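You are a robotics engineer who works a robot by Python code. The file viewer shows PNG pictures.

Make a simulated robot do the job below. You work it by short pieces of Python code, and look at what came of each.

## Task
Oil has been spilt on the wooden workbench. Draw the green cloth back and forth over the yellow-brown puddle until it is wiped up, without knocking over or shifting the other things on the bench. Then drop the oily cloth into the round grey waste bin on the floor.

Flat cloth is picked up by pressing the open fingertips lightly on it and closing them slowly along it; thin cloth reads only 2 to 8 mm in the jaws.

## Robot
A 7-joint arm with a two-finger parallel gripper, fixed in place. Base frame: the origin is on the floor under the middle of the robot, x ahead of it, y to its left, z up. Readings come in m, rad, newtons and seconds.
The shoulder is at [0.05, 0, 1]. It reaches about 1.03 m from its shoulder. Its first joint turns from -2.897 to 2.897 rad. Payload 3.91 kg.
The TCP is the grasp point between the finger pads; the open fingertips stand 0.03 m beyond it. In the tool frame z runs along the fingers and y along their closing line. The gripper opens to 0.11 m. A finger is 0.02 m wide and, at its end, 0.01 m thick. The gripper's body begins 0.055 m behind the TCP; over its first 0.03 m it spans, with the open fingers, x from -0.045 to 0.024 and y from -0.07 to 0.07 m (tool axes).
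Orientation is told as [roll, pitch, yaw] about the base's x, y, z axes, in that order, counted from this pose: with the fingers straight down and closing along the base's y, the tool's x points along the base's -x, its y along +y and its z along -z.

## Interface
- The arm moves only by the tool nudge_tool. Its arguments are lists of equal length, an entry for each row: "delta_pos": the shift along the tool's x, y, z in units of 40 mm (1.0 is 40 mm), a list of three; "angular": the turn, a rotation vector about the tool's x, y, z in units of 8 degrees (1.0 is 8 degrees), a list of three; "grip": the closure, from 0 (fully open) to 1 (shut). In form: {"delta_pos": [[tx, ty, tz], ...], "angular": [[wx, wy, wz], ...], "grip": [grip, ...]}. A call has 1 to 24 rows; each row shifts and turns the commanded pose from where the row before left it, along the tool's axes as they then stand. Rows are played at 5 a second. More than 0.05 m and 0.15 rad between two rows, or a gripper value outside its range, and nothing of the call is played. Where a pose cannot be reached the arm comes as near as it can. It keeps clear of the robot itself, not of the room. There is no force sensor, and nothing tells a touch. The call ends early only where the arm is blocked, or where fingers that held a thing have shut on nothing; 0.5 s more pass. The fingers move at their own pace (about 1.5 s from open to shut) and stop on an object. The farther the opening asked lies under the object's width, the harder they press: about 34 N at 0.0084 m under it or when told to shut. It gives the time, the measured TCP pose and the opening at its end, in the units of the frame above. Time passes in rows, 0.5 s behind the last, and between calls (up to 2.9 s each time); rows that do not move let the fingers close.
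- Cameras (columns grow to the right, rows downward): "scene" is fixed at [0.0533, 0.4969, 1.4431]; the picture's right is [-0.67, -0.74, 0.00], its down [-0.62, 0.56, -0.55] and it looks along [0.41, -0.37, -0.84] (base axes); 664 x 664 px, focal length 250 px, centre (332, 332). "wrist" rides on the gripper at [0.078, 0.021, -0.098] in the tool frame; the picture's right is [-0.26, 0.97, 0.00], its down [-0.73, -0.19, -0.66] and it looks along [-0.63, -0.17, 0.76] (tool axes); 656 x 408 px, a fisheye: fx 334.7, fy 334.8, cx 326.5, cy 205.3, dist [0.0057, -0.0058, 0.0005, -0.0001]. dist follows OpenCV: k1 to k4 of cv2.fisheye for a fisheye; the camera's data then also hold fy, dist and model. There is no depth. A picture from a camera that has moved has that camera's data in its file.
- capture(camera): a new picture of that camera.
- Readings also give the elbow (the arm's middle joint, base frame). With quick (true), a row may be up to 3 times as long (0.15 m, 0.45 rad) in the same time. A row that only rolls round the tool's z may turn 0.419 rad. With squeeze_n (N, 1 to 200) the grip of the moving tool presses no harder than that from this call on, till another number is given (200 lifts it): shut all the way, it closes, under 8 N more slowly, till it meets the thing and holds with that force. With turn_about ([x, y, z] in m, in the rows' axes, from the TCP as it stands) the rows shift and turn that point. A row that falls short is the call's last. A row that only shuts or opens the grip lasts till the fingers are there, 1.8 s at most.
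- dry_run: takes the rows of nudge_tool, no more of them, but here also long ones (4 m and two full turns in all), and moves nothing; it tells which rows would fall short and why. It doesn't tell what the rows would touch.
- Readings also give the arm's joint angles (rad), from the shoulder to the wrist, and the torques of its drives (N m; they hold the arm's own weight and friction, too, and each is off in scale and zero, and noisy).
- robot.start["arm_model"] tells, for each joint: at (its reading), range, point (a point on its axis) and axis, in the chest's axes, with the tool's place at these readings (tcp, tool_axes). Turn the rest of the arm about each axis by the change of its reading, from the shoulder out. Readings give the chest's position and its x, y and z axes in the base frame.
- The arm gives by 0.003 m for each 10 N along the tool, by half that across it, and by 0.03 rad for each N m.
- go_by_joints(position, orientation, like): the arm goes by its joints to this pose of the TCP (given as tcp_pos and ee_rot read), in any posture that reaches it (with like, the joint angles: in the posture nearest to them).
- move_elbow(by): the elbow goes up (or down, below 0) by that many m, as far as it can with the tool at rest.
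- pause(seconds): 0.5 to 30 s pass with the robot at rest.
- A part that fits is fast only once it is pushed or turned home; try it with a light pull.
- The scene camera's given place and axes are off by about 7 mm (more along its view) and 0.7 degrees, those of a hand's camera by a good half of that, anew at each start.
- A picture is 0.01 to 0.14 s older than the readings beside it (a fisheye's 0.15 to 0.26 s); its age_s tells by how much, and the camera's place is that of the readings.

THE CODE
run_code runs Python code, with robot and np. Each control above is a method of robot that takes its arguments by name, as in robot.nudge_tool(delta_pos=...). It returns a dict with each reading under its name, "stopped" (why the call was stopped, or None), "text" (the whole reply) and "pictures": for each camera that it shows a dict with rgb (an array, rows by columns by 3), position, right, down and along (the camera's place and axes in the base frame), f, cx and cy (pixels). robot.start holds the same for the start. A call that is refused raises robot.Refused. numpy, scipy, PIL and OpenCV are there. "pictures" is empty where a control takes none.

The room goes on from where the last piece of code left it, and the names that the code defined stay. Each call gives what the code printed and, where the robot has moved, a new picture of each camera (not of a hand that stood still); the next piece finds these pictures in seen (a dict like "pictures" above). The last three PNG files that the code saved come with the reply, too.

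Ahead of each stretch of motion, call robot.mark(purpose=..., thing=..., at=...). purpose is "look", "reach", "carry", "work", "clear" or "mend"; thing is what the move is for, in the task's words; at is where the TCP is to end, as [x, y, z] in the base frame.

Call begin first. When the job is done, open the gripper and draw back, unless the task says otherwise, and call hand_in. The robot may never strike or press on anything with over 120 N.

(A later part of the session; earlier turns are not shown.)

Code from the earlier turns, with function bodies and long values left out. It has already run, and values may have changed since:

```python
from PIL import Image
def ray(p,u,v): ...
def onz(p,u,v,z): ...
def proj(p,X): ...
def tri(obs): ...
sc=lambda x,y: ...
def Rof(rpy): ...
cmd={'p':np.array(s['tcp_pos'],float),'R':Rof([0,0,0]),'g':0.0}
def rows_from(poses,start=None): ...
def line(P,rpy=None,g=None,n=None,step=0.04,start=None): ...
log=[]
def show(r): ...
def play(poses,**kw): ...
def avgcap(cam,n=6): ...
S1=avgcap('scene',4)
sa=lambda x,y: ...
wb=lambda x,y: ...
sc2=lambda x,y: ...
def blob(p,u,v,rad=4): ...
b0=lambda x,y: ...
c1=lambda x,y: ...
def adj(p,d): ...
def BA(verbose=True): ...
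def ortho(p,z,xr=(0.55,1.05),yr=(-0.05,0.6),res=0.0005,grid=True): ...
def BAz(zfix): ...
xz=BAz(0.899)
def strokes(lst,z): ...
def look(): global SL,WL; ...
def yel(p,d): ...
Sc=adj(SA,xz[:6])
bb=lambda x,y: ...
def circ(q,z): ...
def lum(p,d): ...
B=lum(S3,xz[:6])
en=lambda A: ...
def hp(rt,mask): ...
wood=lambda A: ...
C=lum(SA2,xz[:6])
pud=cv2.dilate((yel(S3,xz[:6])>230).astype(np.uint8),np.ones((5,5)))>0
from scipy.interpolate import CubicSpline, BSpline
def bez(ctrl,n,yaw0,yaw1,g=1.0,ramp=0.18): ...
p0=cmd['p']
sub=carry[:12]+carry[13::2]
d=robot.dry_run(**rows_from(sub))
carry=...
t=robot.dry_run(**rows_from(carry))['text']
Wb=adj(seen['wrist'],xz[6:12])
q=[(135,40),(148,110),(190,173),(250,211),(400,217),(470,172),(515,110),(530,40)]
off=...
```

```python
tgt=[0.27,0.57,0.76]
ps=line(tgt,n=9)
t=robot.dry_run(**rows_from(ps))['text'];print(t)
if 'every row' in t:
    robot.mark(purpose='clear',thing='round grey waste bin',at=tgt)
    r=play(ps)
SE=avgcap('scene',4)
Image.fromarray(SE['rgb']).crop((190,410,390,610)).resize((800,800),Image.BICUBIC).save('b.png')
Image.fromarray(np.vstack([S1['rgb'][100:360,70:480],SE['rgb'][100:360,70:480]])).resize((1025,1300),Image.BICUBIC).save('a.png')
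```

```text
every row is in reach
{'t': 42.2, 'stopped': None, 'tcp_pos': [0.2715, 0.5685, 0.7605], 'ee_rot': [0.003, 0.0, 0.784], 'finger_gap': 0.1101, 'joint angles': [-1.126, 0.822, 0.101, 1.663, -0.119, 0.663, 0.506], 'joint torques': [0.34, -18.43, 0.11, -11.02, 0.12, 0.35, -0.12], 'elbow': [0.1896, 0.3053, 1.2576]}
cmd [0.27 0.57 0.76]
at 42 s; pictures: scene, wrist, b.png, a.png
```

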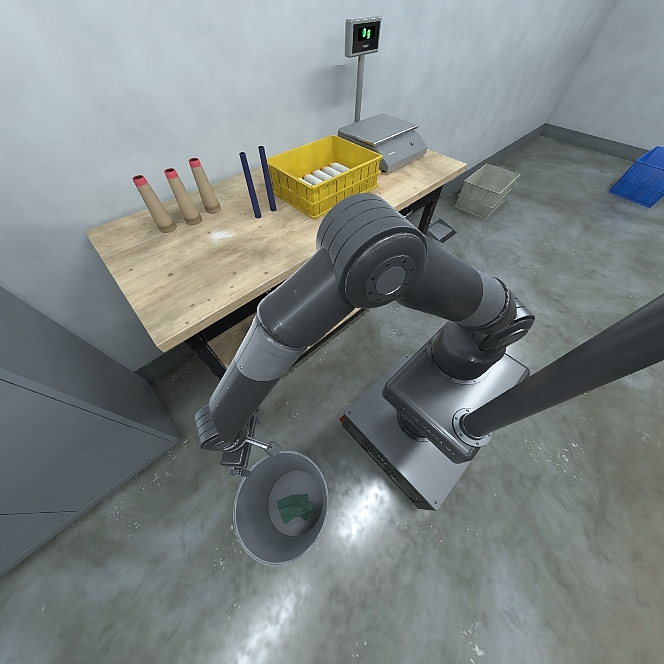

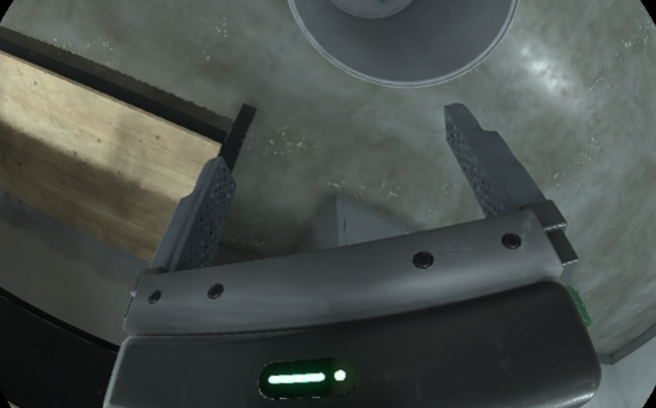

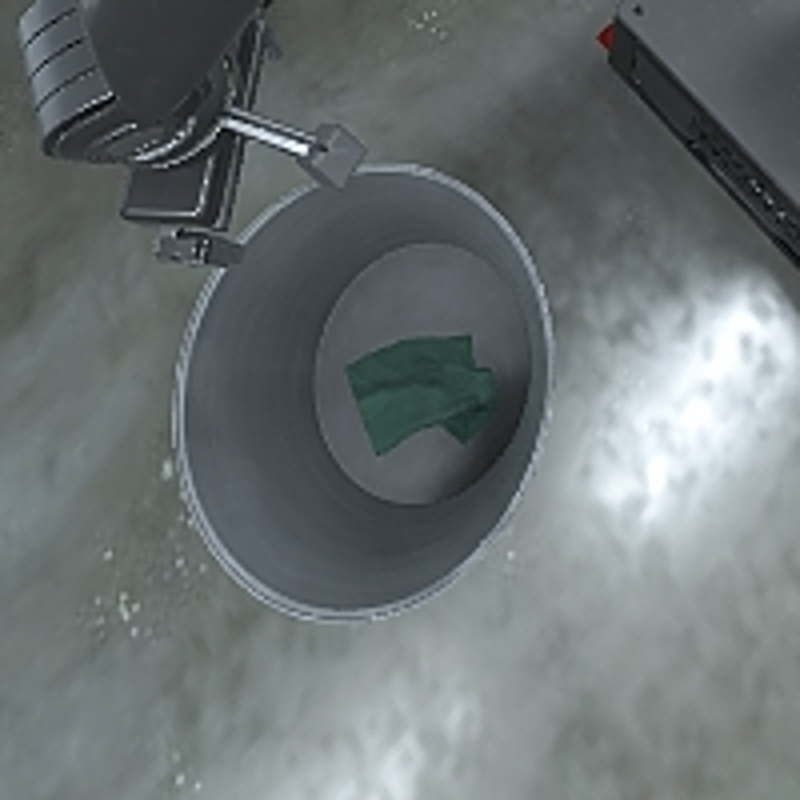

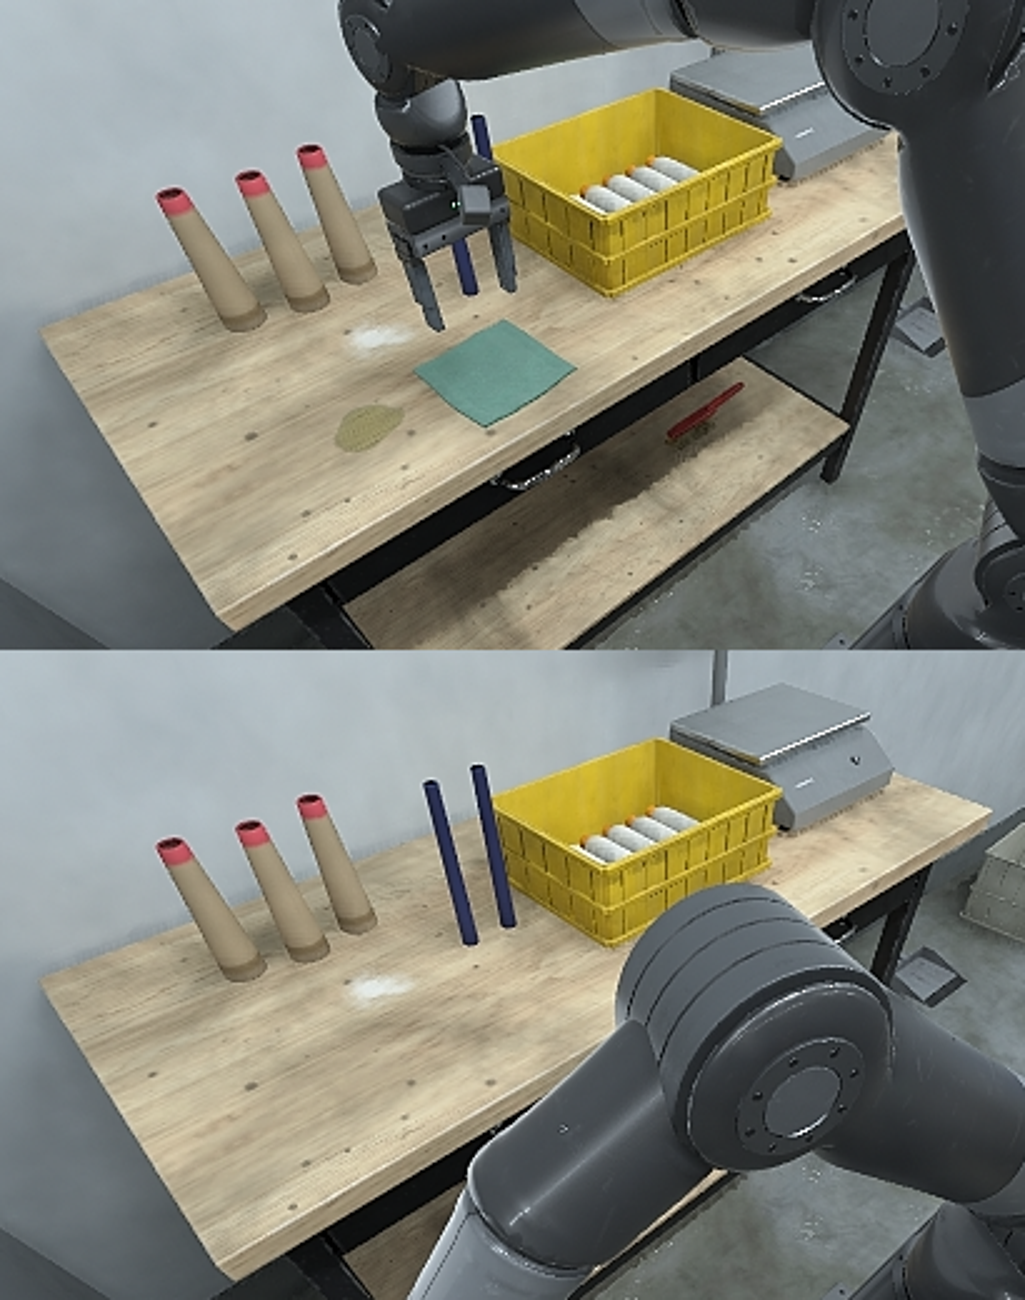

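Request:
hand_in()

```text
Handed in.
```

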